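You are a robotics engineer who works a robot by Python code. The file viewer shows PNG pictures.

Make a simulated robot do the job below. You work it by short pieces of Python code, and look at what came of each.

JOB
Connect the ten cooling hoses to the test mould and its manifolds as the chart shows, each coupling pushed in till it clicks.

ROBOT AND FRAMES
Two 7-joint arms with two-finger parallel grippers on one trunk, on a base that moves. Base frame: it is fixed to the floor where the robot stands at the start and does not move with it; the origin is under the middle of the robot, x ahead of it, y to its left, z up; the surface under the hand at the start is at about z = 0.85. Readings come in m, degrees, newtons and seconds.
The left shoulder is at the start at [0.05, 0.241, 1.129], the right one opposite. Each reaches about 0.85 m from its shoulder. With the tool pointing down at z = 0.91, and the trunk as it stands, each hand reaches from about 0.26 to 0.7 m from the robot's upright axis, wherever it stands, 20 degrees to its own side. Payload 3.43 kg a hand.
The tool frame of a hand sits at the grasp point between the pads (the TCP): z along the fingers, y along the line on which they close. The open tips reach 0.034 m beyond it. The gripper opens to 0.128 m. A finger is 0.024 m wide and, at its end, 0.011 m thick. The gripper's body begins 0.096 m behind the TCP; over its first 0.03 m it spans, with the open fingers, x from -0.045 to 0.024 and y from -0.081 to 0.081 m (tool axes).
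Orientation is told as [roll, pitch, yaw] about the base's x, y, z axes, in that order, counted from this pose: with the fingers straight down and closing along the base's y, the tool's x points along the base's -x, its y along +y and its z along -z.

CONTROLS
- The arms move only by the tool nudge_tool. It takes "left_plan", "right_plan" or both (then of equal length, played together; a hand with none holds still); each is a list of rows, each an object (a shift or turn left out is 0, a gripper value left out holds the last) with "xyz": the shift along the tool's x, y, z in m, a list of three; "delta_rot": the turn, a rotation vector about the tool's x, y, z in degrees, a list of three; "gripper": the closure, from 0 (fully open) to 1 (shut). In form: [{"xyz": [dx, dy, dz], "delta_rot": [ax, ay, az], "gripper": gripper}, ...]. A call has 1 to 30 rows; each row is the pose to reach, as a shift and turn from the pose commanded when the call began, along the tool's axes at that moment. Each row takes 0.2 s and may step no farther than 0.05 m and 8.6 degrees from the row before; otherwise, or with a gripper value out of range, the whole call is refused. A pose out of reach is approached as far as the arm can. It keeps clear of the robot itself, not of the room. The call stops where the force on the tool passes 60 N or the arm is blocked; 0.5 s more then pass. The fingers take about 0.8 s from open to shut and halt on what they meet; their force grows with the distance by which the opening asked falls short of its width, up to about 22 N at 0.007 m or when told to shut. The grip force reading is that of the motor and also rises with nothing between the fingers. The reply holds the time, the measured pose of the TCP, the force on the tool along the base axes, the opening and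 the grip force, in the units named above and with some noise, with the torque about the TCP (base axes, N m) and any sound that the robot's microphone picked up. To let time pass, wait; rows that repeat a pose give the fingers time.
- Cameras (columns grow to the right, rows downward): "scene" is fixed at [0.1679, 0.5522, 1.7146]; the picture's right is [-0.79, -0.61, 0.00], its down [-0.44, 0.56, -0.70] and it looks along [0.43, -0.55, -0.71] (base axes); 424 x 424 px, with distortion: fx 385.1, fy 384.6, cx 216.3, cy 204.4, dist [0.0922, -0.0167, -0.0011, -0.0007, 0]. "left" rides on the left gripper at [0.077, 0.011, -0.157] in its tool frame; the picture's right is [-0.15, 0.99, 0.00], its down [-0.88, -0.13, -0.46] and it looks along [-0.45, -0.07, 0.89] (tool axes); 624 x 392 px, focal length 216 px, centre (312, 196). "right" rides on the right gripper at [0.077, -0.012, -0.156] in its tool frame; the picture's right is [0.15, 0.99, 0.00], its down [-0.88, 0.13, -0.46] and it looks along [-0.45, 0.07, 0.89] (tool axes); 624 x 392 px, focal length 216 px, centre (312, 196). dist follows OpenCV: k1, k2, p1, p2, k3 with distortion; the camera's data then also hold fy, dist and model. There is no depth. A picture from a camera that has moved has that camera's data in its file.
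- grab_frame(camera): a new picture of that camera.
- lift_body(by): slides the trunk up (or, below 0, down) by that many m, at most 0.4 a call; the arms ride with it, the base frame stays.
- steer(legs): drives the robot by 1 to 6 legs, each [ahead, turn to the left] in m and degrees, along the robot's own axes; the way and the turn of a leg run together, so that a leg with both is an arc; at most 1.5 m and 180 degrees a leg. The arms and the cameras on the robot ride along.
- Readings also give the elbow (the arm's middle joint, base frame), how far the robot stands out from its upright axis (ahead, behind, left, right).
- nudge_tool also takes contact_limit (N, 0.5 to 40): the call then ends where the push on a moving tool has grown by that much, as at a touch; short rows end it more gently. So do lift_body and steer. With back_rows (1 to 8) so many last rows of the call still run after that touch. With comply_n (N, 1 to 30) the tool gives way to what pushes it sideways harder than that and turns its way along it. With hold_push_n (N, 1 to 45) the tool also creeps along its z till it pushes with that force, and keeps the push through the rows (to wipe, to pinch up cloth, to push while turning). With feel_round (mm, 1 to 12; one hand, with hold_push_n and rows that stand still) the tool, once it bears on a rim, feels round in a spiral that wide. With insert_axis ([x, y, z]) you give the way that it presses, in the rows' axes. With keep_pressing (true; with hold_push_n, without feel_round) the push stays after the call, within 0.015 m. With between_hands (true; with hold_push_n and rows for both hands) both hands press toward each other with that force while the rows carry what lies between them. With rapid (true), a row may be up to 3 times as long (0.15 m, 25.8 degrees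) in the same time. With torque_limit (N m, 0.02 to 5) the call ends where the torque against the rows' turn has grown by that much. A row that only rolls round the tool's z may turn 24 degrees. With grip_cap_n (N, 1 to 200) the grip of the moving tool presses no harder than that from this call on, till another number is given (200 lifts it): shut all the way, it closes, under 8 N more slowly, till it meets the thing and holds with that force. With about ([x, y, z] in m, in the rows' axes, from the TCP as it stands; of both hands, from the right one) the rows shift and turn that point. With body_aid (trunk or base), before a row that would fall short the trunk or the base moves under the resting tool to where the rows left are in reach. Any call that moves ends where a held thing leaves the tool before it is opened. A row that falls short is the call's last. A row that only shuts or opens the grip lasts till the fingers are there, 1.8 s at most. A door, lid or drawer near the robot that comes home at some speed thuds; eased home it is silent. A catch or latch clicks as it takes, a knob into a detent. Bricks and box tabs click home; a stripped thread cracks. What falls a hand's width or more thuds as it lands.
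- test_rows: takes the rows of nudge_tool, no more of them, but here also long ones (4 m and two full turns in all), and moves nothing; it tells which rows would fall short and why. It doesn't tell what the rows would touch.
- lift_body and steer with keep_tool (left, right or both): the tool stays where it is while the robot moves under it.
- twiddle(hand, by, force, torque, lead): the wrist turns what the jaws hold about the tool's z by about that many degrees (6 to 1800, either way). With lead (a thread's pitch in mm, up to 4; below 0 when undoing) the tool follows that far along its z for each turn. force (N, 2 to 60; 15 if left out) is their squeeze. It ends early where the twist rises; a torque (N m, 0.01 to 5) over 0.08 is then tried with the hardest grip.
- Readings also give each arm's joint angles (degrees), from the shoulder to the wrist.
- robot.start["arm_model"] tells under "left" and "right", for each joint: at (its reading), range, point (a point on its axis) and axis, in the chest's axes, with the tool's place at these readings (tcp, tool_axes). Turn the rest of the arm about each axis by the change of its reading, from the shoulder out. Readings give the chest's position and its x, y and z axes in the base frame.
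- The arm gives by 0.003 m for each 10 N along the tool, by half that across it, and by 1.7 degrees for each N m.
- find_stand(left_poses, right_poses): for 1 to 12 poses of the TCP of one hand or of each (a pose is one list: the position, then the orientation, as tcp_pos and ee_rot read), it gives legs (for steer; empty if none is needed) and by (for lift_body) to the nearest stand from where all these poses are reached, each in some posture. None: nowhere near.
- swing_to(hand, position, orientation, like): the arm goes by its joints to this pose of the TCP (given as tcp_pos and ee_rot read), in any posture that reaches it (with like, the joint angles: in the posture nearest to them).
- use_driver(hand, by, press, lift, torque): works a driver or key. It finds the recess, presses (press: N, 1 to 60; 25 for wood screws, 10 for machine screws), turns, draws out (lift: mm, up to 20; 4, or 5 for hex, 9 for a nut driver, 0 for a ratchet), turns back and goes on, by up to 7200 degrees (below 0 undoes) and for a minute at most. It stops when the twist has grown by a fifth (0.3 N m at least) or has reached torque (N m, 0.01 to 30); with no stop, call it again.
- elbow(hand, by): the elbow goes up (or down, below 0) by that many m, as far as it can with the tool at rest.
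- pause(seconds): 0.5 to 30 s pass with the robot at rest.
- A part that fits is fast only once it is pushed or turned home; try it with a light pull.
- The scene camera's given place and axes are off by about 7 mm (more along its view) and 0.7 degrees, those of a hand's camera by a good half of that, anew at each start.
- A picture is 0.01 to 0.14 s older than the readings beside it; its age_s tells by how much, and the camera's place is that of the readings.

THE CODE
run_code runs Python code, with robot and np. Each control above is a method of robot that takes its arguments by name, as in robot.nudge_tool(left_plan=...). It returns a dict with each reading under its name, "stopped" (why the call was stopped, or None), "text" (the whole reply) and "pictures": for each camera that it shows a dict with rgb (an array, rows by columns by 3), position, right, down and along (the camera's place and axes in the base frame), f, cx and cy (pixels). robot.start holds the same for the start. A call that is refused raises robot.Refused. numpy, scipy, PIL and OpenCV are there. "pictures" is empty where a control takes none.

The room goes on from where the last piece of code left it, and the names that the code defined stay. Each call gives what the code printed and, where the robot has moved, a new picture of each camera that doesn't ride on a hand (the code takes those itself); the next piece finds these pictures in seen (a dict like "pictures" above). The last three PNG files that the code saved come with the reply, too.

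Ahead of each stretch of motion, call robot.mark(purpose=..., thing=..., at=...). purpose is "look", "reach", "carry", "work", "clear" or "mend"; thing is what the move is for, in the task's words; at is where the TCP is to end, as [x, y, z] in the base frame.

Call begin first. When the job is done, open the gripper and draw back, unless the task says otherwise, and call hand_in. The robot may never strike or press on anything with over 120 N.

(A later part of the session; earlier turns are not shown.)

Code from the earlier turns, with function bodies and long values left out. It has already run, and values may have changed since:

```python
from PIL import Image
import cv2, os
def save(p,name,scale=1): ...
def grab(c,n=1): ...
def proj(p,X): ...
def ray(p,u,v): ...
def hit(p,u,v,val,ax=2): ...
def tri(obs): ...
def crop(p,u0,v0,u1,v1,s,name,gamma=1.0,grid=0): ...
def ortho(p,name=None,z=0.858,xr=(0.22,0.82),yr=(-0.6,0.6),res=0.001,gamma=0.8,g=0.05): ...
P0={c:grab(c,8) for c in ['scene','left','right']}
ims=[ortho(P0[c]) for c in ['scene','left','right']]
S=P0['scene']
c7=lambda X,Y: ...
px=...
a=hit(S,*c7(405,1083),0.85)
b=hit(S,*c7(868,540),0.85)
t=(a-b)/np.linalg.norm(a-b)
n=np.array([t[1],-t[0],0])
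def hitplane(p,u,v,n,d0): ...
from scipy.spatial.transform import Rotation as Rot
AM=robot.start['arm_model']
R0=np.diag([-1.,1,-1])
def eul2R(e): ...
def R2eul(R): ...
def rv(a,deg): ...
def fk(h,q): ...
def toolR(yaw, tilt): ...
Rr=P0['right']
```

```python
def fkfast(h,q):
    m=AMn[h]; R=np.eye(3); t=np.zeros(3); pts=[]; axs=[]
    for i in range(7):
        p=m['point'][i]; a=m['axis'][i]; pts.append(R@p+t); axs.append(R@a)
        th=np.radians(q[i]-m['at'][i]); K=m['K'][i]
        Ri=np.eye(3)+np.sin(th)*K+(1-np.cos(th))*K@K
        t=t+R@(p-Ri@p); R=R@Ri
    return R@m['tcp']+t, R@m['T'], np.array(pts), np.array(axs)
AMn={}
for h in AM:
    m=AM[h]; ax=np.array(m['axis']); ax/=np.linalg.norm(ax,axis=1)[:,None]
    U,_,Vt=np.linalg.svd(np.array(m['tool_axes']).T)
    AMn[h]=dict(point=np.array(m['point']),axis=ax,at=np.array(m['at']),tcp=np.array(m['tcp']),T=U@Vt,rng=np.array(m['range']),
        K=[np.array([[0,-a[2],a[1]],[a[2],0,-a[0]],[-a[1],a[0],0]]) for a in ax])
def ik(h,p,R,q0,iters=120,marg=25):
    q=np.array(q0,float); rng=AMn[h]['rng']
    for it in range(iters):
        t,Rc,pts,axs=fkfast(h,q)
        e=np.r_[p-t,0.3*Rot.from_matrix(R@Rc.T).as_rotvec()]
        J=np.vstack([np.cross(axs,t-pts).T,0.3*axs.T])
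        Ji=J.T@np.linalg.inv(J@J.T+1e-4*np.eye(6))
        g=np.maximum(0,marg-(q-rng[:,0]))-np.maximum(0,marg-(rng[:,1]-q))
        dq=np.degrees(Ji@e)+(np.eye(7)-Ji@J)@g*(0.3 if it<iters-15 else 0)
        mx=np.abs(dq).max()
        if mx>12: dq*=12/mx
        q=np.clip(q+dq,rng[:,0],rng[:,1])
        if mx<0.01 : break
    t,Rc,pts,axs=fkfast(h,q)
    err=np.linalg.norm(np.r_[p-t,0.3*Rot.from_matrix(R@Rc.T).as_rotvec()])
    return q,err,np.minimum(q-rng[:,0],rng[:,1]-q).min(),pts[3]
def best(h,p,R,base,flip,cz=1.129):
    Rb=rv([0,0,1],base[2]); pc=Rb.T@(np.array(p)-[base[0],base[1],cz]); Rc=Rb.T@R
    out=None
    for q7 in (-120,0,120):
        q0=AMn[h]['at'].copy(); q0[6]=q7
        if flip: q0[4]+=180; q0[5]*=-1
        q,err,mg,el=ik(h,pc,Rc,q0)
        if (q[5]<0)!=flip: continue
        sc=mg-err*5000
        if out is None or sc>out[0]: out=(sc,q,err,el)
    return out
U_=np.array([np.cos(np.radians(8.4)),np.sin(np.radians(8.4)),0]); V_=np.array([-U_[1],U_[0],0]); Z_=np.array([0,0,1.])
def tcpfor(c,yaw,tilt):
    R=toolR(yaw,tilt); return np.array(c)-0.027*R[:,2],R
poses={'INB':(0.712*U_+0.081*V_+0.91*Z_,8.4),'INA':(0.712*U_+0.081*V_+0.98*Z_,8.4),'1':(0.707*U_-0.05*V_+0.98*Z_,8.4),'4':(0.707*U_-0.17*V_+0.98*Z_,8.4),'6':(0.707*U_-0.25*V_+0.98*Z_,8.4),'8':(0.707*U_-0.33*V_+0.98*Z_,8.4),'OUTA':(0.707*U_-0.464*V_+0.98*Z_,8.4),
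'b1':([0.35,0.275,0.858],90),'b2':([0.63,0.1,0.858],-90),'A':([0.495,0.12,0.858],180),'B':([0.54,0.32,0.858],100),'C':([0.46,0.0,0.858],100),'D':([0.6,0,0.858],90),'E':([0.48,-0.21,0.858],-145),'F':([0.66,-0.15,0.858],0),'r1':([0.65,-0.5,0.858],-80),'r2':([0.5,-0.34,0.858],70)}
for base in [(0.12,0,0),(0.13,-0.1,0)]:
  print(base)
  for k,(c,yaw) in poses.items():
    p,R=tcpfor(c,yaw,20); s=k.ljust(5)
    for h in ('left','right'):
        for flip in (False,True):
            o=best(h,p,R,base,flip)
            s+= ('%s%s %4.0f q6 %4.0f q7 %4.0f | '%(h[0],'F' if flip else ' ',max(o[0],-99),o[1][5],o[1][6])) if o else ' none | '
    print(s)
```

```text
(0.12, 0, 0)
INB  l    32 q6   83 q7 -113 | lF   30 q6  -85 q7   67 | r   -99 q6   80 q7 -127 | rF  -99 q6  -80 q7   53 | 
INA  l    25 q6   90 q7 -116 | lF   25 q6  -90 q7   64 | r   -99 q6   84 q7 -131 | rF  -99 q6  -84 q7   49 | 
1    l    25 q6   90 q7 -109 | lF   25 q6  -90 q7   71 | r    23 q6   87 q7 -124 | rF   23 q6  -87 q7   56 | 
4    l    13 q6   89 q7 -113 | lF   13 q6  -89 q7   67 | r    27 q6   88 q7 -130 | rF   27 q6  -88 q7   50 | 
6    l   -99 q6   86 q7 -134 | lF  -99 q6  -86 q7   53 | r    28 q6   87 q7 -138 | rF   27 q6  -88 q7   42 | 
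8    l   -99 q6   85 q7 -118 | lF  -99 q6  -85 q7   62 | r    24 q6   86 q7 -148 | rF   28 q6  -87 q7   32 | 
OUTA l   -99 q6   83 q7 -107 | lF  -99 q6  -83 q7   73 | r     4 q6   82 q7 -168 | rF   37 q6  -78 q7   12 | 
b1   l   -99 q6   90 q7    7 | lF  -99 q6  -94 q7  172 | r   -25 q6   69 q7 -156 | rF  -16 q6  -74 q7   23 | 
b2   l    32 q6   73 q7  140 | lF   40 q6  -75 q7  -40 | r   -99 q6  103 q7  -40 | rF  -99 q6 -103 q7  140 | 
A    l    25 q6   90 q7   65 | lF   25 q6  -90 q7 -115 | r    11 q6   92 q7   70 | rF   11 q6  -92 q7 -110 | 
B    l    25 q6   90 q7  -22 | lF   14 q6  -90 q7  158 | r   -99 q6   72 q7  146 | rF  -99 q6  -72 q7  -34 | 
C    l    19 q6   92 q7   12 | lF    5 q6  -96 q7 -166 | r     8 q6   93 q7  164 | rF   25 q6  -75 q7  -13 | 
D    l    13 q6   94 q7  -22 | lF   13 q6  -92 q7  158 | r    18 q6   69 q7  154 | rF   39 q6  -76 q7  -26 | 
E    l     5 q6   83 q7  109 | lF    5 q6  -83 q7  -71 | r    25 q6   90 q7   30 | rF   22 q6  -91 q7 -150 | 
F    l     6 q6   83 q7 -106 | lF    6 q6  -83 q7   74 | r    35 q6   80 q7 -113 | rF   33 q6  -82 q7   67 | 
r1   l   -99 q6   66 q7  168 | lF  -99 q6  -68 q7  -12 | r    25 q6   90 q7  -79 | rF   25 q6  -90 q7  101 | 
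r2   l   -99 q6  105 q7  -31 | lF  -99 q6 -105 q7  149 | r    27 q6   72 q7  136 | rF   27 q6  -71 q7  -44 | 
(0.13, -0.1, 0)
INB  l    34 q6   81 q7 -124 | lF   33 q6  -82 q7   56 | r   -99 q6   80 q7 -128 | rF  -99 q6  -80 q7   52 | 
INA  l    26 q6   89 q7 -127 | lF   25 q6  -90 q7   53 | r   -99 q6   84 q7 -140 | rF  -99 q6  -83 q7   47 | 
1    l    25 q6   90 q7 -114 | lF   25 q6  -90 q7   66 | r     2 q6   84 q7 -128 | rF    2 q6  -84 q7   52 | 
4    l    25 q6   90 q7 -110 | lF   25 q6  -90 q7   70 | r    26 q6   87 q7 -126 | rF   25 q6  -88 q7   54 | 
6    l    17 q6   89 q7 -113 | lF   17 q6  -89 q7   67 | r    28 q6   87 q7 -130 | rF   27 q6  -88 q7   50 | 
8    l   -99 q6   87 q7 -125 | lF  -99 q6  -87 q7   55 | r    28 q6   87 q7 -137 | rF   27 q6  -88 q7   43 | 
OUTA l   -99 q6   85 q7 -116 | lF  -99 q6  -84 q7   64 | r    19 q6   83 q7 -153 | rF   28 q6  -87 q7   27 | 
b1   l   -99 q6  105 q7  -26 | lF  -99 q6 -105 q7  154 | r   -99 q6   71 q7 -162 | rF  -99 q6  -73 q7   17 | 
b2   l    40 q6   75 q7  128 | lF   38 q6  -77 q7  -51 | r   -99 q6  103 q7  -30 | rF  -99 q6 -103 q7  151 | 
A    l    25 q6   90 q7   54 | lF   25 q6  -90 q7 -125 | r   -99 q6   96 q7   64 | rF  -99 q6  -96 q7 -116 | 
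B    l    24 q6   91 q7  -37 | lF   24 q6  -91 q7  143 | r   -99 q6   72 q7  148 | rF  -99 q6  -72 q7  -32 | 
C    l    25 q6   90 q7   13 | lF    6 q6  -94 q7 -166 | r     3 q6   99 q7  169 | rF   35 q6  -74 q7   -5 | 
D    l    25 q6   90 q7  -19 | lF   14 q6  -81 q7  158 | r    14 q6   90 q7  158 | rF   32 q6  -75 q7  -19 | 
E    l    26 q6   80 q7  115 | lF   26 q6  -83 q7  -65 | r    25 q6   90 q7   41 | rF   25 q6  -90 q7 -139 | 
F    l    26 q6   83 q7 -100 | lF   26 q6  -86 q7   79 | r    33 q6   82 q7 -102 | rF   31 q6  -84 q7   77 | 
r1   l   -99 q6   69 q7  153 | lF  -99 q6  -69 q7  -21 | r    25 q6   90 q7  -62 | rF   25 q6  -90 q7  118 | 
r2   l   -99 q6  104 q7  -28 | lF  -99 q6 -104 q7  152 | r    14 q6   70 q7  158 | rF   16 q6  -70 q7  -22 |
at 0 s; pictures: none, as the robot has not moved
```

```python
for base in [(0.132,-0.078,0),(0.13,-0.08,5),(0.135,-0.085,8.4)]:
  print(base)
  for k,(c,yaw,tl,cz) in {'b1a':([0.378,0.278,0.858],90,20,1.129),'b1a_up':([0.378,0.278,0.858],90,20,1.229),'b1b_up':([0.325,0.278,0.858],90,20,1.229),'b1b_up10':([0.325,0.278,0.858],90,10,1.229),'5':(0.707*U_-0.213*V_+0.98*Z_,8.4,20,1.129),'6':(0.707*U_-0.253*V_+0.98*Z_,8.4,20,1.129),'14':(0.707*U_-0.253*V_+0.91*Z_,8.4,20,1.129)}.items():
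    p,R=tcpfor(c,yaw,tl); o=best('left',p,R,base,False,cz); print(' ',k,round(o[0]),o[1].round(),o[3].round(3))
  p,R=tcpfor(poses['OUTA'][0],8.4,20); o=best('right',p,R,base,False); print('  OUTA',round(o[0]),o[1].round())
```

```text
(0.132, -0.078, 0)
  b1a -199 [ 116.   77. -124.  144. -102.  100.  -19.] [0.13  0.54  0.026]
  b1a_up 1 [  81.   74. -115.  143. -125.   92.  -15.] [ 0.152  0.534 -0.024]
  b1b_up -300 [  76.   80. -118.  144. -133.   93.  -11.] [ 0.118  0.543 -0.027]
  b1b_up10 -287 [  69.   94. -107.  144. -128.   80.  -27.] [ 0.045  0.552 -0.004]
  5 21 [ 102.   -2.  -89.   60.  -99.   89. -110.] [0.353 0.211 0.063]
  6 12 [ 102.  -11.  -90.   47.  -99.   89. -114.] [0.344 0.162 0.061]
  14 13 [  94.  -10.  -91.   51. -105.   84. -110.] [0.352 0.17  0.021]
  OUTA 17 [  99.   42.  -86.   75.  -94.   83. -155.]
(0.13, -0.08, 5)
  b1a -36 [ 116.   68. -124.  144. -100.   95.  -20.] [0.175 0.521 0.048]
  b1a_up 5 [  85.   66. -116.  139. -122.   91.  -17.] [ 0.191  0.517 -0.022]
  b1b_up -147 [  84.   71. -122.  144. -129.   92.  -12.] [ 0.164  0.529 -0.024]
  b1b_up10 -128 [  70.   85. -103.  144. -125.   83.  -28.] [ 0.09   0.549 -0.019]
  5 13 [ 102.  -10.  -89.   50.  -98.   88. -116.] [0.345 0.166 0.062]
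  6 1 [ 102.  -21.  -89.   34.  -98.   87. -121.] [0.326 0.111 0.058]
  14 4 [  94.  -19.  -91.   40. -104.   82. -117.] [0.336 0.121 0.018]
  OUTA 19 [  98.   51.  -84.   81.  -96.   85. -153.]
(0.135, -0.085, 8.4)
  b1a 1 [ 115.   64. -124.  143.  -99.   93.  -21.] [0.193 0.511 0.055]
  b1a_up 7 [  85.   63. -116.  137. -121.   91.  -19.] [ 0.208  0.508 -0.022]
  b1b_up -80 [  85.   68. -122.  144. -127.   92.  -14.] [ 0.182  0.522 -0.022]
  b1b_up10 -53 [  71.   82. -103.  144. -123.   84.  -30.] [ 0.109  0.545 -0.025]
  5 8 [ 102.  -14.  -89.   47.  -97.   87. -118.] [0.339 0.145 0.062]
  6 -176 [ 102.  -23.  -90.   30.  -96.   86. -124.] [0.321 0.102 0.059]
  14 -45 [  94.  -23.  -90.   35. -104.   82. -120.] [0.327 0.102 0.018]
  OUTA 21 [  97.   57.  -82.   86.  -97.   87. -151.]
at 0 s; pictures: none, as the robot has not moved
```

```python
robot.mark(purpose="reach",thing="cooling hoses in front of the mould",at=[0.592,0.134,1.0])
r=robot.steer(legs=[[0.02,-35],[0.115,0],[0.02,35]])
print(r['text'])
ST=r
P1={c:grab(c,6) for c in ['scene','left','right']}
save(P1['left'],'a.png',2); save(P1['right'],'b.png',2)
Image.fromarray(np.vstack([ortho(P1[c],z=0.855,xr=(0.3,0.85),gamma=0.65) for c in ['scene','left','right']])).save('c.png')
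```

```text
time: 4.7
left_tcp_pos: [0.5926, 0.1344, 0.9996]
left_ee_rot: [-0.1, 0.0, 0.0]
left_ft_force: [0.3, -0.3, 0.0]
left_torque: [0.02, -0.01, -0.01]
left_finger_gap: 0.128
left_finger_force: 0.1
left_joint angles: [97.8, 44.2, -80.9, 99.0, -81.9, 103.3, -123.8]
left_elbow: [0.4121, 0.3625, 1.1635]
right_tcp_pos: [0.552, -0.207, 0.9999]
right_ee_rot: [0.0, -0.1, 0.1]
right_ft_force: [0.1, -0.2, 0.3]
right_torque: [0.03, -0.04, 0.01]
right_finger_gap: 0.1281
right_finger_force: 0.0
right_joint angles: [94.5, 34.2, -75.7, 105.3, -81.7, 105.2, -107.3]
right_elbow: [0.4499, -0.4789, 1.1529]
trunk travel left (down, up): [-0.3, 0.101]
robot x, y, heading: [0.1335, -0.0799, 0.1]
stands out: [0.509, 0.28, 0.509, 0.463]
chest position: [0.1319, -0.079, 1.1295]
chest axes: [[1.0, 0.0021, 0.0], [-0.0021, 1.0, 0.0002], [0.0, -0.0002, 1.0]]
at 5 s; pictures: scene, a.png, b.png, c.png
```

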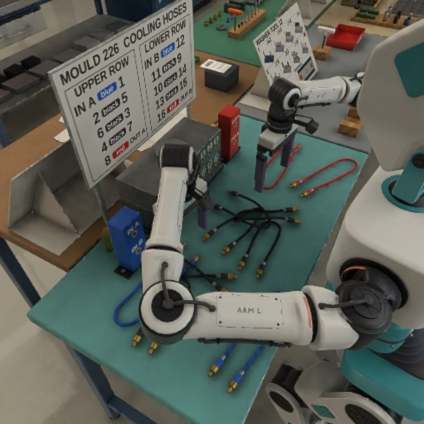

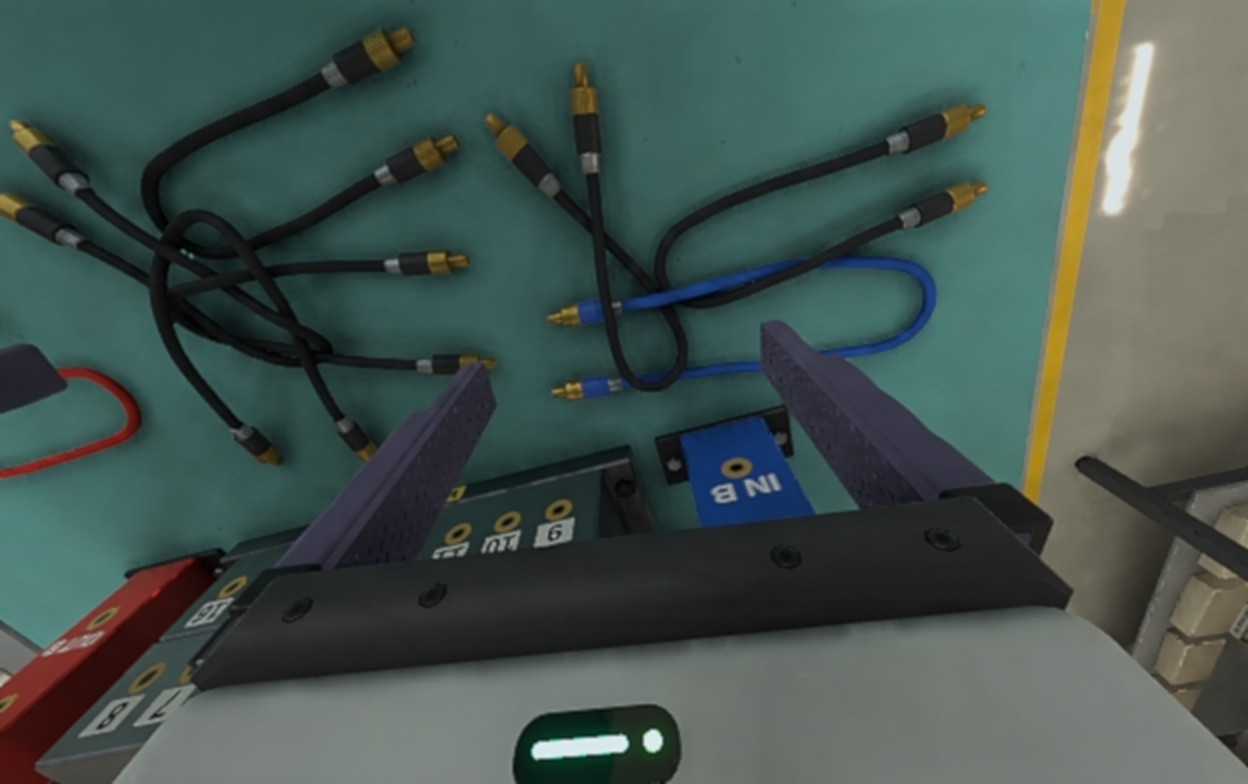

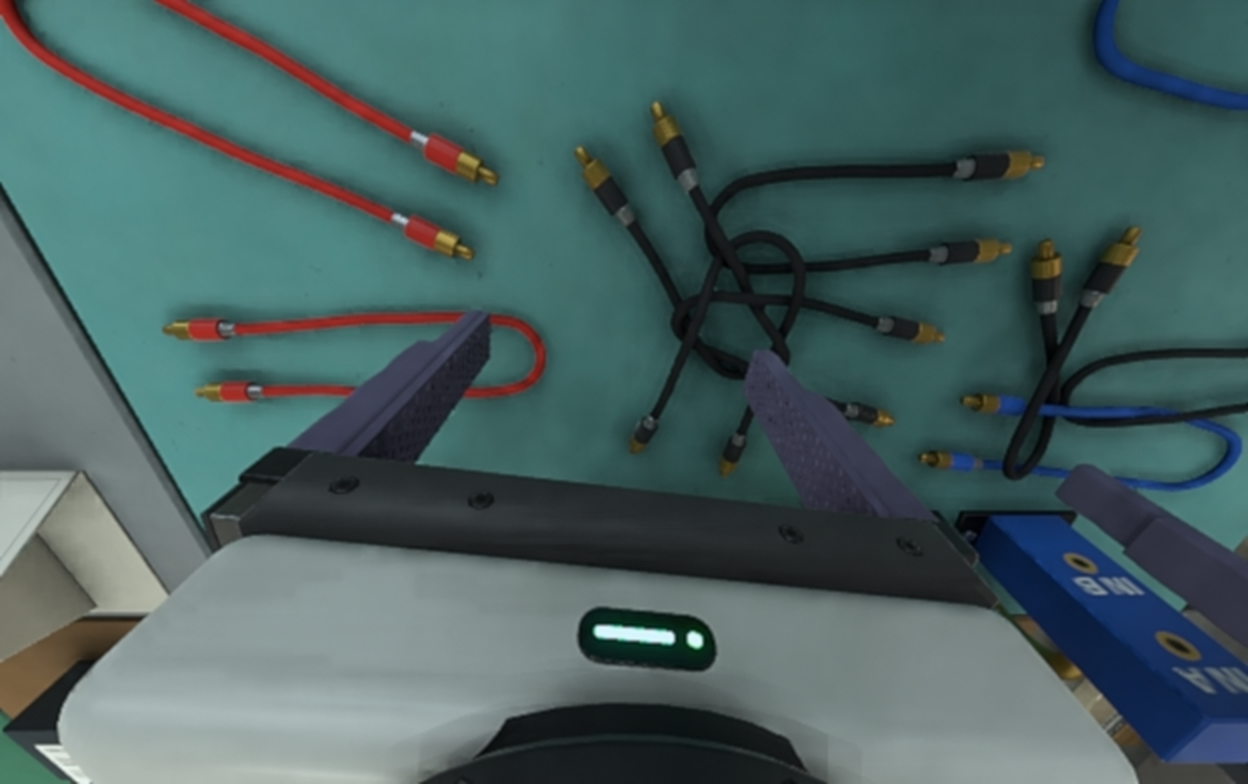

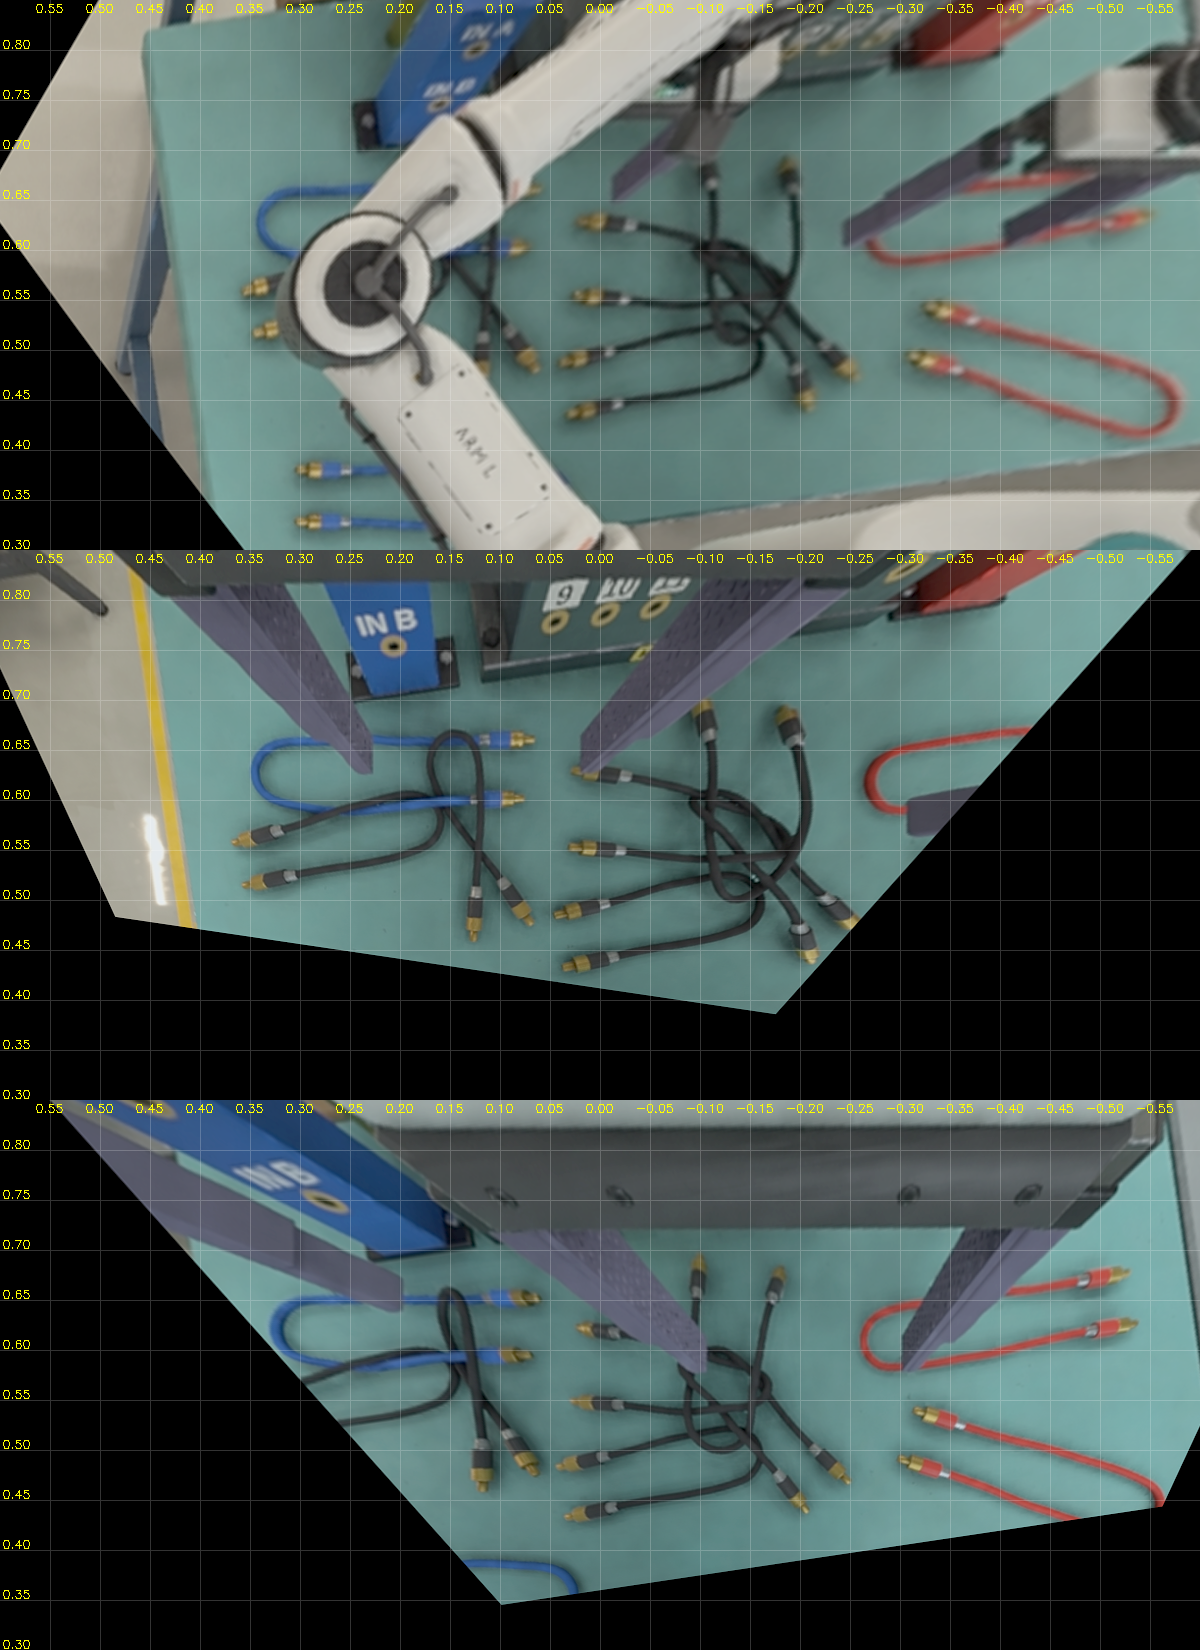

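```python
crop(P1['left'],0,40,260,250,5,'a.png',0.5,10)
crop(P1['right'],280,40,520,250,5,'b.png',0.5,10)
crop(P1['left'],210,20,500,290,4,'c.png',0.55,10)
```

```text
at 5 s; pictures: a.png, b.png, c.png
```

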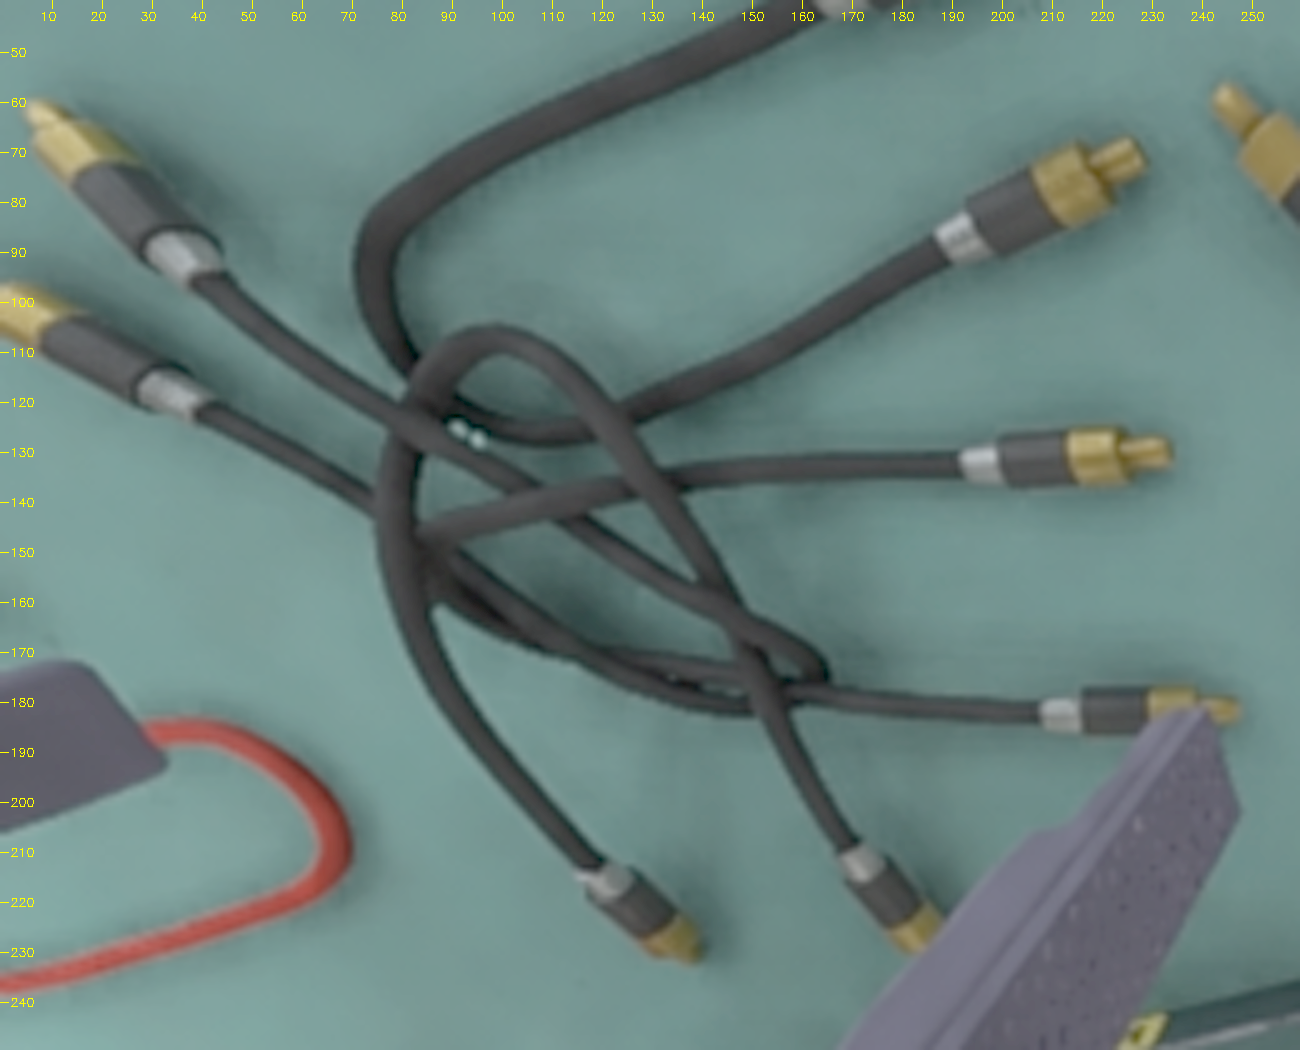

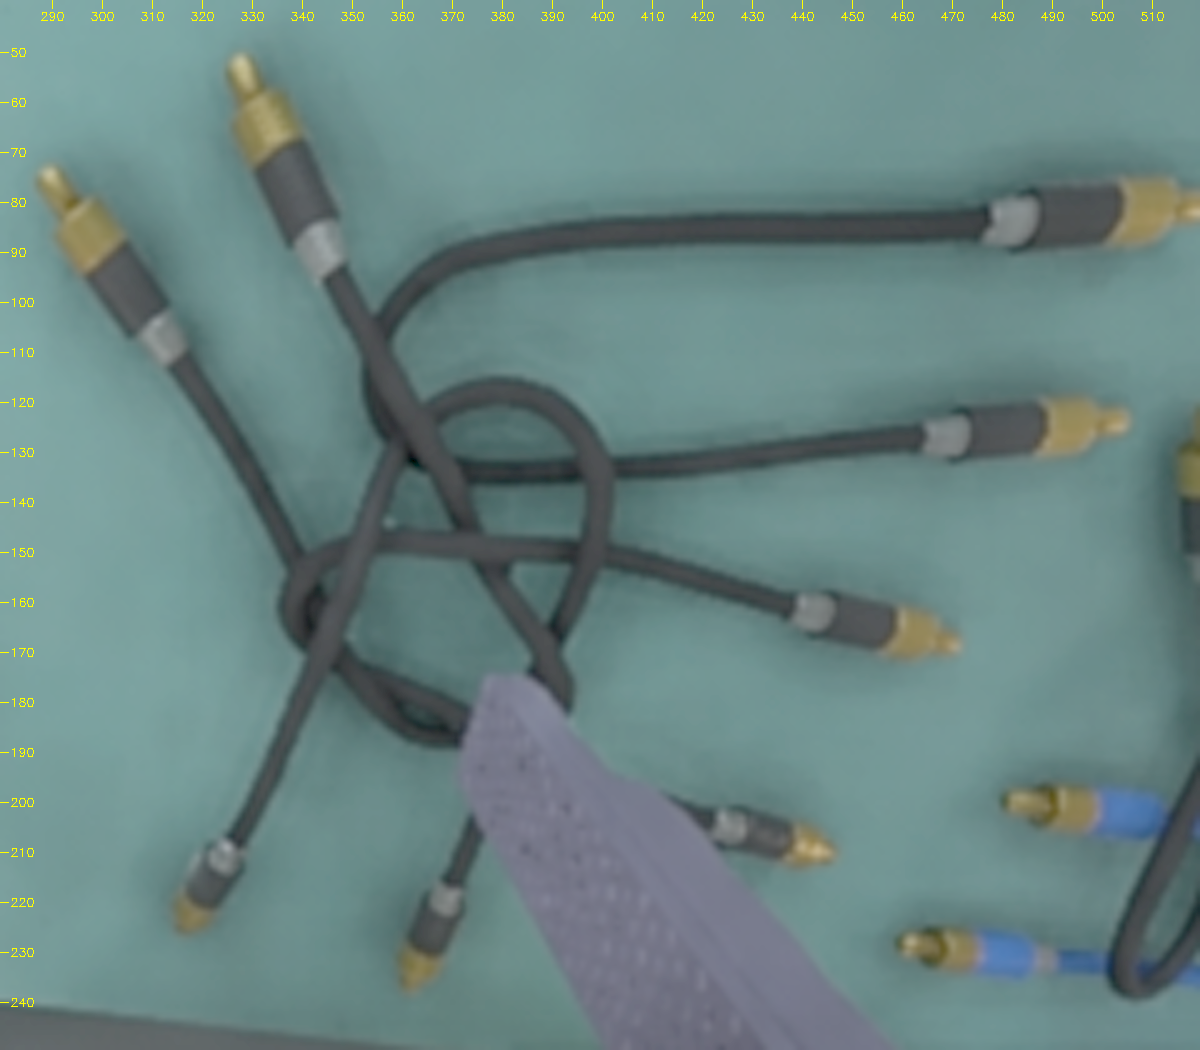

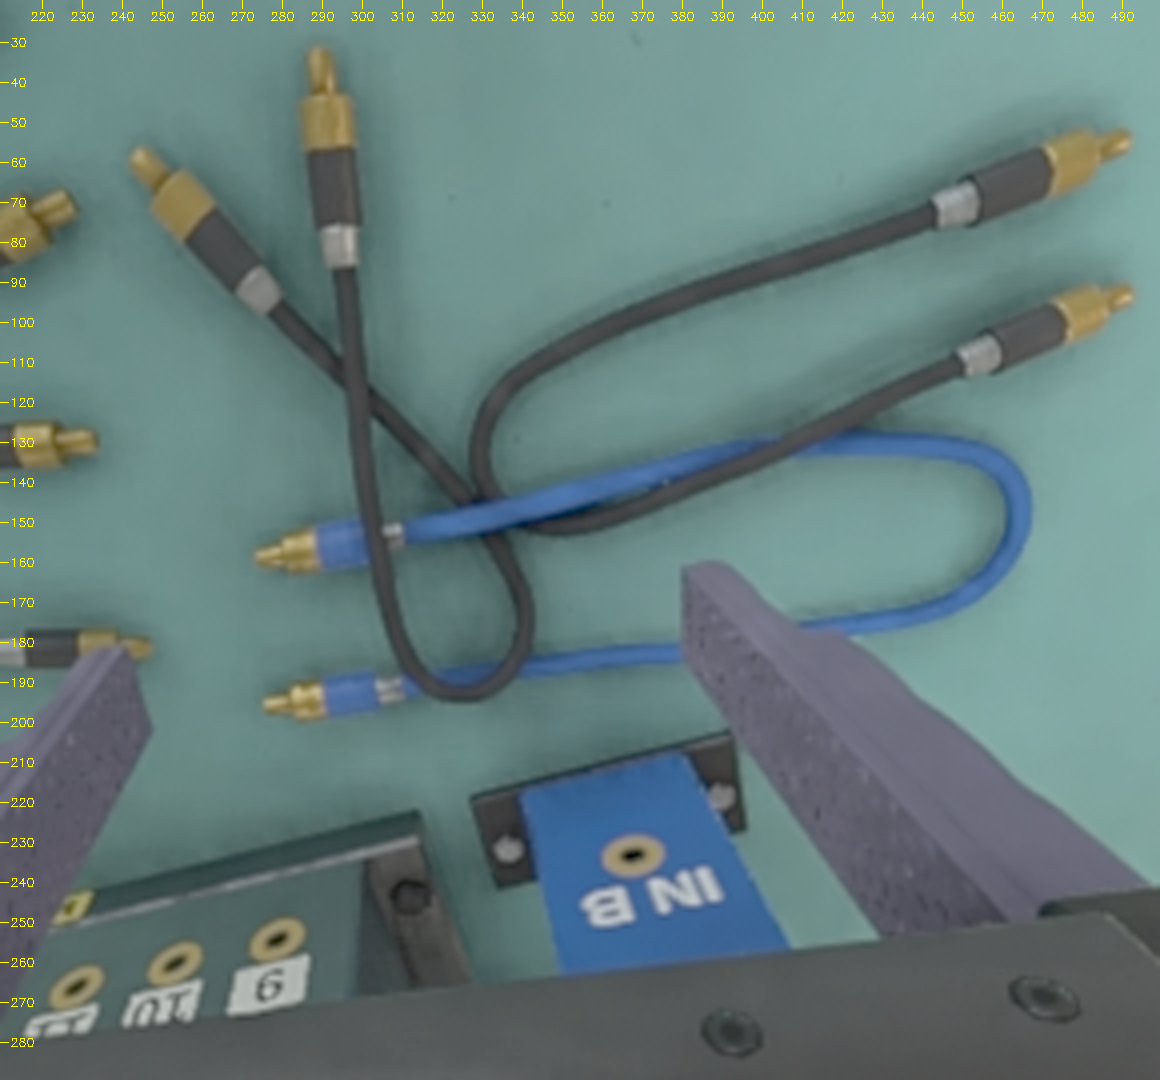

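```python
from scipy.optimize import minimize
# coupling model: s measured back from the tip; reference point = sleeve middle
DIM=dict(ln=0.012,lb=0.013,ls=0.020,lf=0.010,rn=0.0038,rb=0.0078,rs=0.0076,rf=0.0053,rh=0.0037)
def segs(D=None):
    D=D or DIM; h=D['ls']/2
    # along heading axis a, from sleeve middle: (from,to,radius,class)
    return [(h+D['lb'],h+D['lb']+D['ln']-0.0025,D['rn'],0),(h+D['lb']+D['ln']-0.0025,h+D['lb']+D['ln'],D['rn']*0.75,0),(h,h+D['lb'],D['rb'],0),(-h,h,D['rs'],1),(-h-D['lf'],-h,D['rf'],2),(-h-D['lf']-0.02,-h-D['lf'],D['rh'],3)]
def axis(yaw,pit): 
    y,p=np.radians([yaw,pit]); return np.array([np.cos(y)*np.cos(p),np.sin(y)*np.cos(p),np.sin(p)])
def raygrid(p,u0,v0,u1,v1,ss):
    us=u0+(np.arange((u1-u0)*ss)+0.5)/ss-0.5; vs=v0+(np.arange((v1-v0)*ss)+0.5)/ss-0.5
    Uu,Vv=np.meshgrid(us,vs); x=(Uu-p['cx'])/p['f']; y=(Vv-p['cy'])/p.get('fy',p['f'])
    if 'dist' in p:
        q=cv2.undistortPoints(np.stack([x.ravel(),y.ravel()],1)[:,None,:],np.eye(3),np.array(p['dist'],float))[:,0]; x=q[:,0].reshape(x.shape); y=q[:,1].reshape(y.shape)
    return x,y
def cast(o,d,c,a,D=None):
    w=o-c; wa=w@a; da=d@a; wp=w-wa*a
    A=(d*d).sum(-1)-da*da; B=d@wp; C0=wp@wp
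    best=np.full(da.shape,np.inf); cls=np.full(da.shape,4); das=np.where(np.abs(da)<1e-9,1e-9,da)
    for s0,s1,r,k in segs(D):
        disc=B*B-A*(C0-r*r); ok=disc>0; sq=np.sqrt(np.maximum(disc,0))
        t0=(-B-sq)/A; t1=(-B+sq)/A; e0=(s0-wa)/das; e1=(s1-wa)/das
        lo=np.maximum(t0,np.minimum(e0,e1)); hi=np.minimum(t1,np.maximum(e0,e1))
        m=ok&(lo<hi)&(lo<best); best[m]=lo[m]; cls[m]=k
    return cls,best
def feat(rgb):
    f=rgb.astype(float)+6; s=f.sum(-1)
    return np.stack([(f[...,0]-f[...,1])/s*6,(f[...,2]-f[...,1])/s*6,np.log(s)*0.45],-1)
class View:
    def __init__(s,p,c,a,ss=3,pad=5,mask=None):
        uv=proj(p,[c+0.036*a,c-0.03*a]); z=(c-p['position'])@p['along']; m=int(0.011*p['f']/z*1.3+pad)
        H,W=p['rgb'].shape[:2]
        s.u0,s.v0=np.maximum(uv.min(0).astype(int)-m,0); s.u1,s.v1=np.minimum(uv.max(0).astype(int)+m,[W,H])
        s.p=p; s.ss=ss; s.x,s.y=raygrid(p,s.u0,s.v0,s.u1,s.v1,ss); s.F=feat(p['rgb'][s.v0:s.v1,s.u0:s.u1])
        s.setcam(p)
        al=s.alpha(c,a); obj=(al[...,:3].sum(-1)>0.05).astype(np.uint8)
        s.m=cv2.dilate(obj,np.ones((2*pad-1,2*pad-1),np.uint8))>0
        if mask is not None: s.m&=mask[s.v0:s.v1,s.u0:s.u1]
    def setcam(s,p):
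        s.o=np.array(p['position']); s.d=p['along']+s.x[...,None]*p['right']+s.y[...,None]*p['down']
    def alpha(s,c,a,D=None):
        cls,_=cast(s.o,s.d,c,a,D); H,W=s.F.shape[:2]
        al=np.stack([(cls==k).reshape(H,s.ss,W,s.ss).mean((1,3)) for k in range(5)],-1)
        return cv2.GaussianBlur(al,(0,0),0.7)
    def res(s,c,a,D=None):
        A=s.alpha(c,a,D)[s.m]; F=s.F[s.m]; w=np.ones(len(A))
        for _ in range(2):
            col=np.linalg.solve((A*w[:,None]).T@A+1e-6*np.eye(5),(A*w[:,None]).T@F); r=F-A@col
            w=1/(1+(r*r).sum(1)/0.35**2)
        return (r*np.sqrt(w)[:,None]).ravel()
def gn(fun,x0,steps,iters=12):
    x=np.array(x0,float); r=fun(x); lam=0.01
    for it in range(iters):
        J=np.stack([(fun(x+np.eye(len(x))[i]*steps[i])-fun(x-np.eye(len(x))[i]*steps[i]))/2 for i in range(len(x))],1)
        H=J.T@J; g=J.T@r; imp=False
        for t in range(5):
            dx=-np.linalg.solve(H+lam*np.diag(np.diag(H))+1e-9*np.eye(len(x)),g)*steps; r2=fun(x+dx)
            if r2@r2<r@r: imp=(r@r-r2@r2)>1e-4*(r@r); x=x+dx; r=r2; lam/=3; break
            lam*=6
        if not imp: break
    return x,r@r/len(r)
def fitc(ps,c,yaw,pit=0,free=(1,1,1,1,1),masks=None,rounds=2,D=None):
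    x=np.r_[c,yaw,pit].astype(float); fr=np.array(free,bool); st=np.array([5e-4,5e-4,5e-4,1.5,1.5])
    for k in range(rounds):
        vs=[View(p,x[:3],axis(*x[3:]),pad=7 if k==0 and rounds>1 else 4,mask=None if masks is None else masks[i]) for i,p in enumerate(ps)]
        def f(y):
            z=x.copy(); z[fr]=y; return np.concatenate([v.res(z[:3],axis(*z[3:]),D) for v in vs])
        y,e=gn(f,x[fr],st[fr]); x[fr]=y
    return x,e
def show(ps,xs,name='a.png',size=400,gamma=0.6):
    tiles=[]
    for p,x in zip(ps,xs):
        c=x[:3]; a=axis(*x[3:]); uv=proj(p,c+0.005*a)[0]; z=(c-p['position'])@p['along']; m=int(0.05*p['f']/z)
        u0,v0=int(uv[0])-m,int(uv[1])-m; sc=size/(2*m)
        M=np.array([[sc,0,-(u0-0.5)*sc-0.5],[0,sc,-(v0-0.5)*sc-0.5]]); im=cv2.warpAffine(p['rgb'],M,(size,size),flags=cv2.INTER_CUBIC)
        im=np.ascontiguousarray((255*(im/255.)**gamma).astype(np.uint8))
        e1=np.cross(a,[0,0,1.]); e1/=np.linalg.norm(e1); e2=np.cross(a,e1); th=np.linspace(0,2*np.pi,24)
        for s0,s1,r,k in segs()[:5]:
            Q=np.vstack([c+s*a+r*(np.cos(th)[:,None]*e1+np.sin(th)[:,None]*e2) for s in (s0,s1)])
            q=proj(p,Q)@M[:,:2].T+M[:,2]; cv2.polylines(im,[cv2.convexHull(np.round(q*8).astype(np.int32))],True,(255,0,255),1,cv2.LINE_AA,3)
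        tiles.append(im)
    n=min(4,len(tiles))
    while len(tiles)%n: tiles.append(np.zeros_like(tiles[0]))
    Image.fromarray(np.vstack([np.hstack(tiles[i:i+n]) for i in range(0,len(tiles),n)])).save(name)
import time; t0=time.time()
init={'C1':([0.439,0.004,0.856],103),'C2':([0.493,0.01,0.856],103),'A1':([0.493,0.125,0.856],178),'A2':([0.503,0.086,0.856],-145),'B1':([0.521,0.325,0.856],102),'D1':([0.551,-0.002,0.856],85)}
out=[];pp=[]
for k,(c,y) in init.items():
    x,e=fitc([P1['left']],c,y,0,free=(1,1,0,1,0)); print(k,x.round(4),round(e,4)); out.append(x); pp.append(P1['left'])
for k,(c,y) in {'b1':([0.377,0.279,0.856],90),'b1b':([0.324,0.279,0.856],90)}.items():
    x,e=fitc([P0['left']],c,y,0,free=(1,1,0,1,0)); print(k,x.round(4),round(e,4)); out.append(x); pp.append(P0['left'])
show(pp,out); print(time.time()-t0)
```

```text
C1 [4.405000e-01 4.000000e-03 8.560000e-01 1.023512e+02 0.000000e+00] 0.0064
C2 [4.931000e-01 1.260000e-02 8.560000e-01 1.033746e+02 0.000000e+00] 0.0055
A1 [4.940000e-01 1.255000e-01 8.560000e-01 1.767127e+02 0.000000e+00] 0.0042
A2 [ 5.050000e-01  8.900000e-02  8.560000e-01 -1.453649e+02  0.000000e+00] 0.0044
B1 [  0.5221   0.3219   0.856  101.9331   0.    ] 0.0051
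D1 [ 5.50800e-01 -2.80000e-03  8.56000e-01  8.54448e+01  0.00000e+00] 0.0054
b1 [ 0.3773  0.2789  0.856  89.6438  0.    ] 0.0061
b1b [ 0.3248  0.279   0.856  89.6718  0.    ] 0.006
7.279163599014282
at 5 s; pictures: a.png
```

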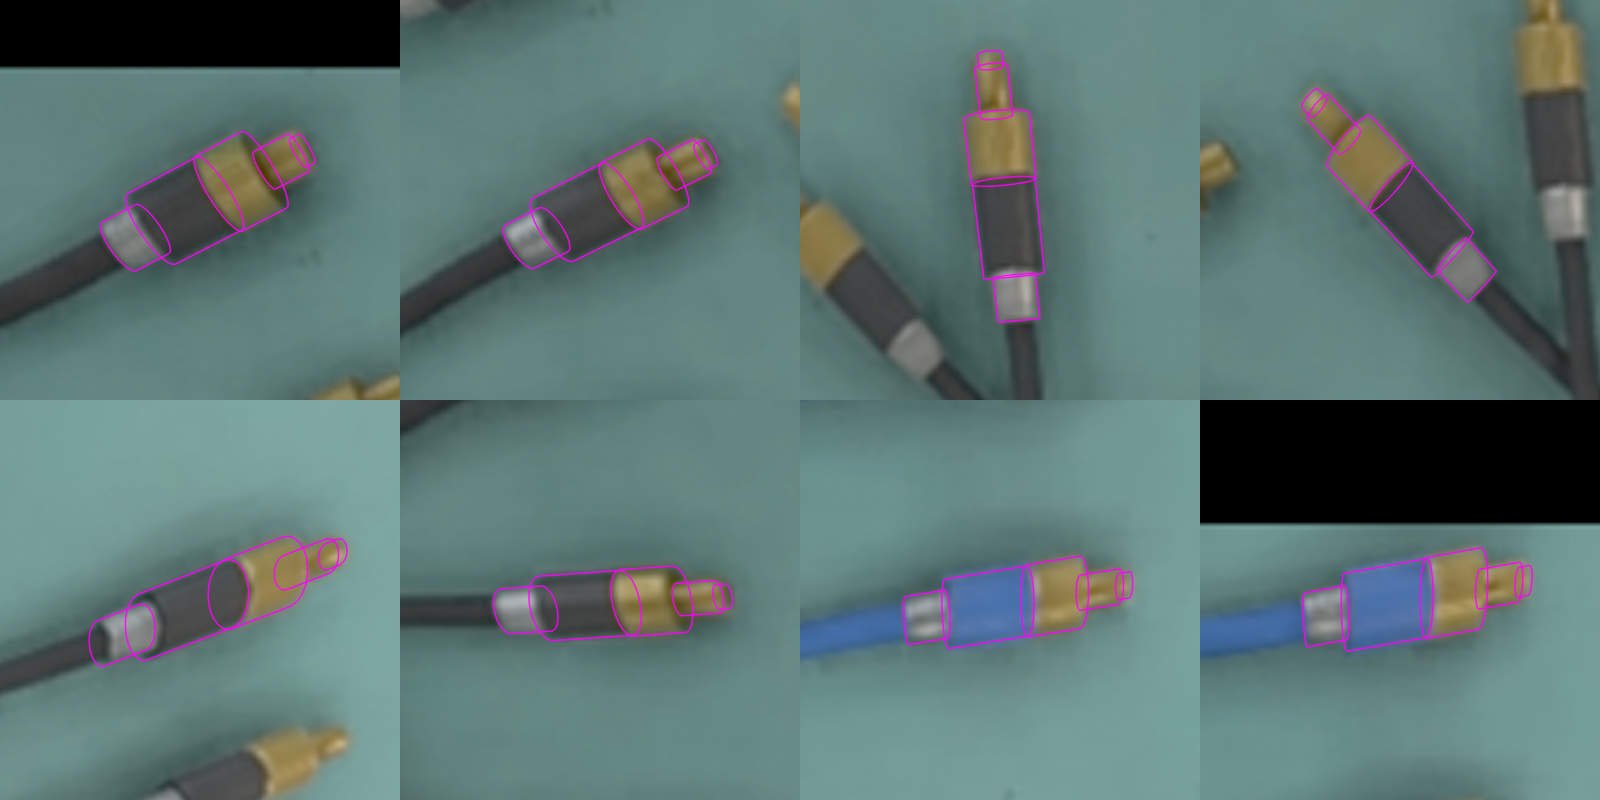

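```python
np.set_printoptions(suppress=True,precision=4,linewidth=160)
for i in range(3):
    r=robot.grab_frame(camera='right'); print(r['pictures']['right']['position'],r['pictures']['right']['along'],list(r.keys()))
ends={'C1':([0.4405,0.004,0.856],102,0),'C2':([0.493,0.0126,0.856],103,0),'A1':([0.494,0.1255,0.856],177,0),'A2':([0.505,0.089,0.856],-145,0),
'B1':([0.522,0.322,0.856],102,0),'B2':([0.566,0.336,0.856],104,0),'D1':([0.551,-0.003,0.856],85,0),'D2':([0.626,-0.005,0.856],84,0),
'b1a':([0.3773,0.279,0.856],90,0),'b1b':([0.3248,0.279,0.856],90,0),'b2a':([0.600,0.109,0.856],-90,0),'b2b':([0.66,0.099,0.856],-90,0),
'E1':([0.463,-0.195,0.856],-150,0),'E2':([0.492,-0.233,0.856],-140,0),'F1':([0.676,-0.103,0.86],0,-10),'F2':([0.668,-0.182,0.862],10,-15),
'r1a':([0.675,-0.505,0.856],-82,0),'r1b':([0.623,-0.512,0.856],-80,0),'r2a':([0.485,-0.335,0.856],73,0),'r2b':([0.533,-0.348,0.856],75,0)}
vis={'L0':'C1 C2 A1 b1a b1b b2b E1','L1':'C1 C2 A1 A2 B1 B2 D1 b2b E1 F2 F1','R0':'C1 A1 A2 b1a E1 r1b r2a D1','R1':'C1 C2 A1 A2 D1 D2 b2b E1 E2 F1 F2 r1a r1b r2a r2b','S1':'C1 C2 D1 D2 b1a b1b E1 E2 r2a r2b F2 r1b','S0':'C1 B1 B2 A1 r1a'}
VW={'L0':P0['left'],'L1':P1['left'],'R0':P0['right'],'R1':P1['right'],'S1':P1['scene'],'S0':P0['scene']}
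OBS=[]; pp=[]; xs=[]
for v,ks in vis.items():
    for k in ks.split():
        c,y,pt=ends[k]; c=np.array(c)
        if v[0]=='R': c=c+[-0.003,-0.005,0]
        x,e=fitc([VW[v]],c,y,pt,free=(1,1,0,1,0)); OBS.append((v,k,proj(VW[v],x[:3])[0],x,e)); pp.append(VW[v]); xs.append(x)
        print(v,k,x,round(e,4))
def showN(ps,xs,name,n=8,size=200):
    rows=[]
    for i in range(0,len(ps),4):
        show(ps[i:i+4]+[ps[0]]*(4-len(ps[i:i+4])),xs[i:i+4]+[xs[0]]*(4-len(ps[i:i+4])),'t.tmp.jpg',size); rows.append(np.array(Image.open('t.tmp.jpg')))
    if len(rows)%2: rows.append(rows[0]*0)
    Image.fromarray(np.vstack([np.hstack(rows[i:i+2]) for i in range(0,len(rows),2)])).save(name)
showN(pp,xs,'a.png')
```

```text
[ 0.4758 -0.219   1.1567] [ 0.4507  0.0673 -0.8901] ['stopped', 'text', 'taken', 'pictures']
[ 0.4758 -0.219   1.1567] [ 0.4507  0.0673 -0.8901] ['stopped', 'text', 'taken', 'pictures']
[ 0.4758 -0.219   1.1567] [ 0.4507  0.0673 -0.8901] ['stopped', 'text', 'taken', 'pictures']
L0 C1 [  0.4415   0.0026   0.856  102.3066   0.    ] 0.0058
L0 C2 [  0.4944   0.0111   0.856  103.3      0.    ] 0.0054
L0 A1 [  0.4955   0.1246   0.856  175.8187   0.    ] 0.0044
L0 b1a [ 0.3773  0.2789  0.856  89.6207  0.    ] 0.0061
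L0 b1b [ 0.3248  0.279   0.856  89.7054  0.    ] 0.006
L0 b2b [  0.6626   0.1004   0.856  -89.0164   0.    ] 0.0077
L0 E1 [   0.4677   -0.2066    0.856  -170.9072    0.    ] 0.011
L1 C1 [  0.4405   0.004    0.856  102.2766   0.    ] 0.0064
L1 C2 [  0.4931   0.0125   0.856  103.3085   0.    ] 0.0054
L1 A1 [  0.494    0.1255   0.856  176.7551   0.    ] 0.0042
L1 A2 [   0.505     0.089     0.856  -145.2505    0.    ] 0.0044
L1 B1 [  0.5221   0.3218   0.856  101.9246   0.    ] 0.0051
L1 B2 [  0.5659   0.3338   0.856  105.3703   0.    ] 0.0062
L1 D1 [ 0.5508 -0.0028  0.856  85.3042  0.    ] 0.0054
L1 b2b [  0.6599   0.101    0.856  -89.2684   0.    ] 0.0063
L1 E1 [   0.4639   -0.2011    0.856  -158.6653    0.    ] 0.0112
L1 F2 [  0.6644  -0.1834   0.862   -1.4655 -15.    ] 0.0092
L1 F1 [  0.6745  -0.1012   0.86     3.9071 -10.    ] 0.0157
R0 C1 [  0.4377   0.0011   0.856  103.5069   0.    ] 0.0071
R0 A1 [  0.4892   0.1193   0.856  179.5964   0.    ] 0.0069
R0 A2 [   0.5016    0.0844    0.856  -148.4724    0.    ] 0.0128
R0 b1a [ 0.3751  0.2775  0.856  86.7255  0.    ] 0.0131
R0 E1 [   0.4536   -0.1972    0.856  -139.2982    0.    ] 0.0121
R0 r1b [  0.6215  -0.5163   0.856  -75.6853   0.    ] 0.0129
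R0 r2a [ 0.4797 -0.3288  0.856  71.2554  0.    ] 0.0099
R0 D1 [ 0.5429 -0.0045  0.856  85.8464  0.    ] 0.0118
R1 C1 [  0.4407  -0.0009   0.856  102.1062   0.    ] 0.0058
R1 C2 [  0.4909   0.0074   0.856  102.7161   0.    ] 0.0052
R1 A1 [  0.4928   0.1169   0.856  179.878    0.    ] 0.01
R1 A2 [   0.5036    0.0826    0.856  -145.3879    0.    ] 0.0102
R1 D1 [ 0.5462 -0.0074  0.856  85.085   0.    ] 0.0047
R1 D2 [ 0.6205 -0.0109  0.856  89.6993  0.    ] 0.0138
R1 b2b [  0.6513   0.0923   0.856  -88.4706   0.    ] 0.0064
R1 E1 [   0.4522   -0.1968    0.856  -140.3638    0.    ] 0.0102
R1 E2 [   0.481    -0.2367    0.856  -130.0002    0.    ] 0.0102
R1 F1 [  0.6774  -0.1003   0.86    -1.0153 -10.    ] 0.0061
R1 F2 [  0.6656  -0.1824   0.862   26.7257 -15.    ] 0.007
R1 r1a [  0.6721  -0.5096   0.856  -81.9442   0.    ] 0.0146
R1 r1b [  0.6233  -0.5178   0.856  -73.5926   0.    ] 0.0137
R1 r2a [ 0.4804 -0.336   0.856  71.4376  0.    ] 0.0198
R1 r2b [ 0.5305 -0.3441  0.856  72.2483  0.    ] 0.0091
S1 C1 [  0.4425   0.0002   0.856  101.854    0.    ] 0.0033
S1 C2 [  0.4947   0.0081   0.856  103.3578   0.    ] 0.0031
S1 D1 [ 0.5515 -0.0068  0.856  84.6946  0.    ] 0.0031
S1 D2 [ 0.6261 -0.0116  0.856  84.4263  0.    ] 0.0034
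S1 b1a [ 0.3801  0.271   0.856  89.2602  0.    ] 0.0054
S1 b1b [ 0.3284  0.2719  0.856  89.2192  0.    ] 0.0047
S1 E1 [   0.4697   -0.1986    0.856  -160.1113    0.    ] 0.0047
S1 E2 [   0.4944   -0.231     0.856  -132.8146    0.    ] 0.0055
S1 r2a [ 0.4856 -0.3381  0.856  70.2676  0.    ] 0.0064
S1 r2b [ 0.5353 -0.3539  0.856  70.2241  0.    ] 0.0066
S1 F2 [  0.67    -0.1821   0.862    8.69   -15.    ] 0.0053
S1 r1b [  0.6277  -0.5119   0.856  -80.1083   0.    ] 0.0132
S0 C1 [  0.4428  -0.0005   0.856  102.4287   0.    ] 0.0031
S0 B1 [  0.5235   0.3141   0.856  101.5439   0.    ] 0.0053
S0 B2 [  0.5653   0.3354   0.856  104.7786   0.    ] 0.0099
S0 A1 [  0.4967   0.1197   0.856  176.3653   0.    ] 0.009
S0 r1a [  0.6792  -0.5063   0.856  -78.9068   0.    ] 0.0064
at 5 s; pictures: a.png
```

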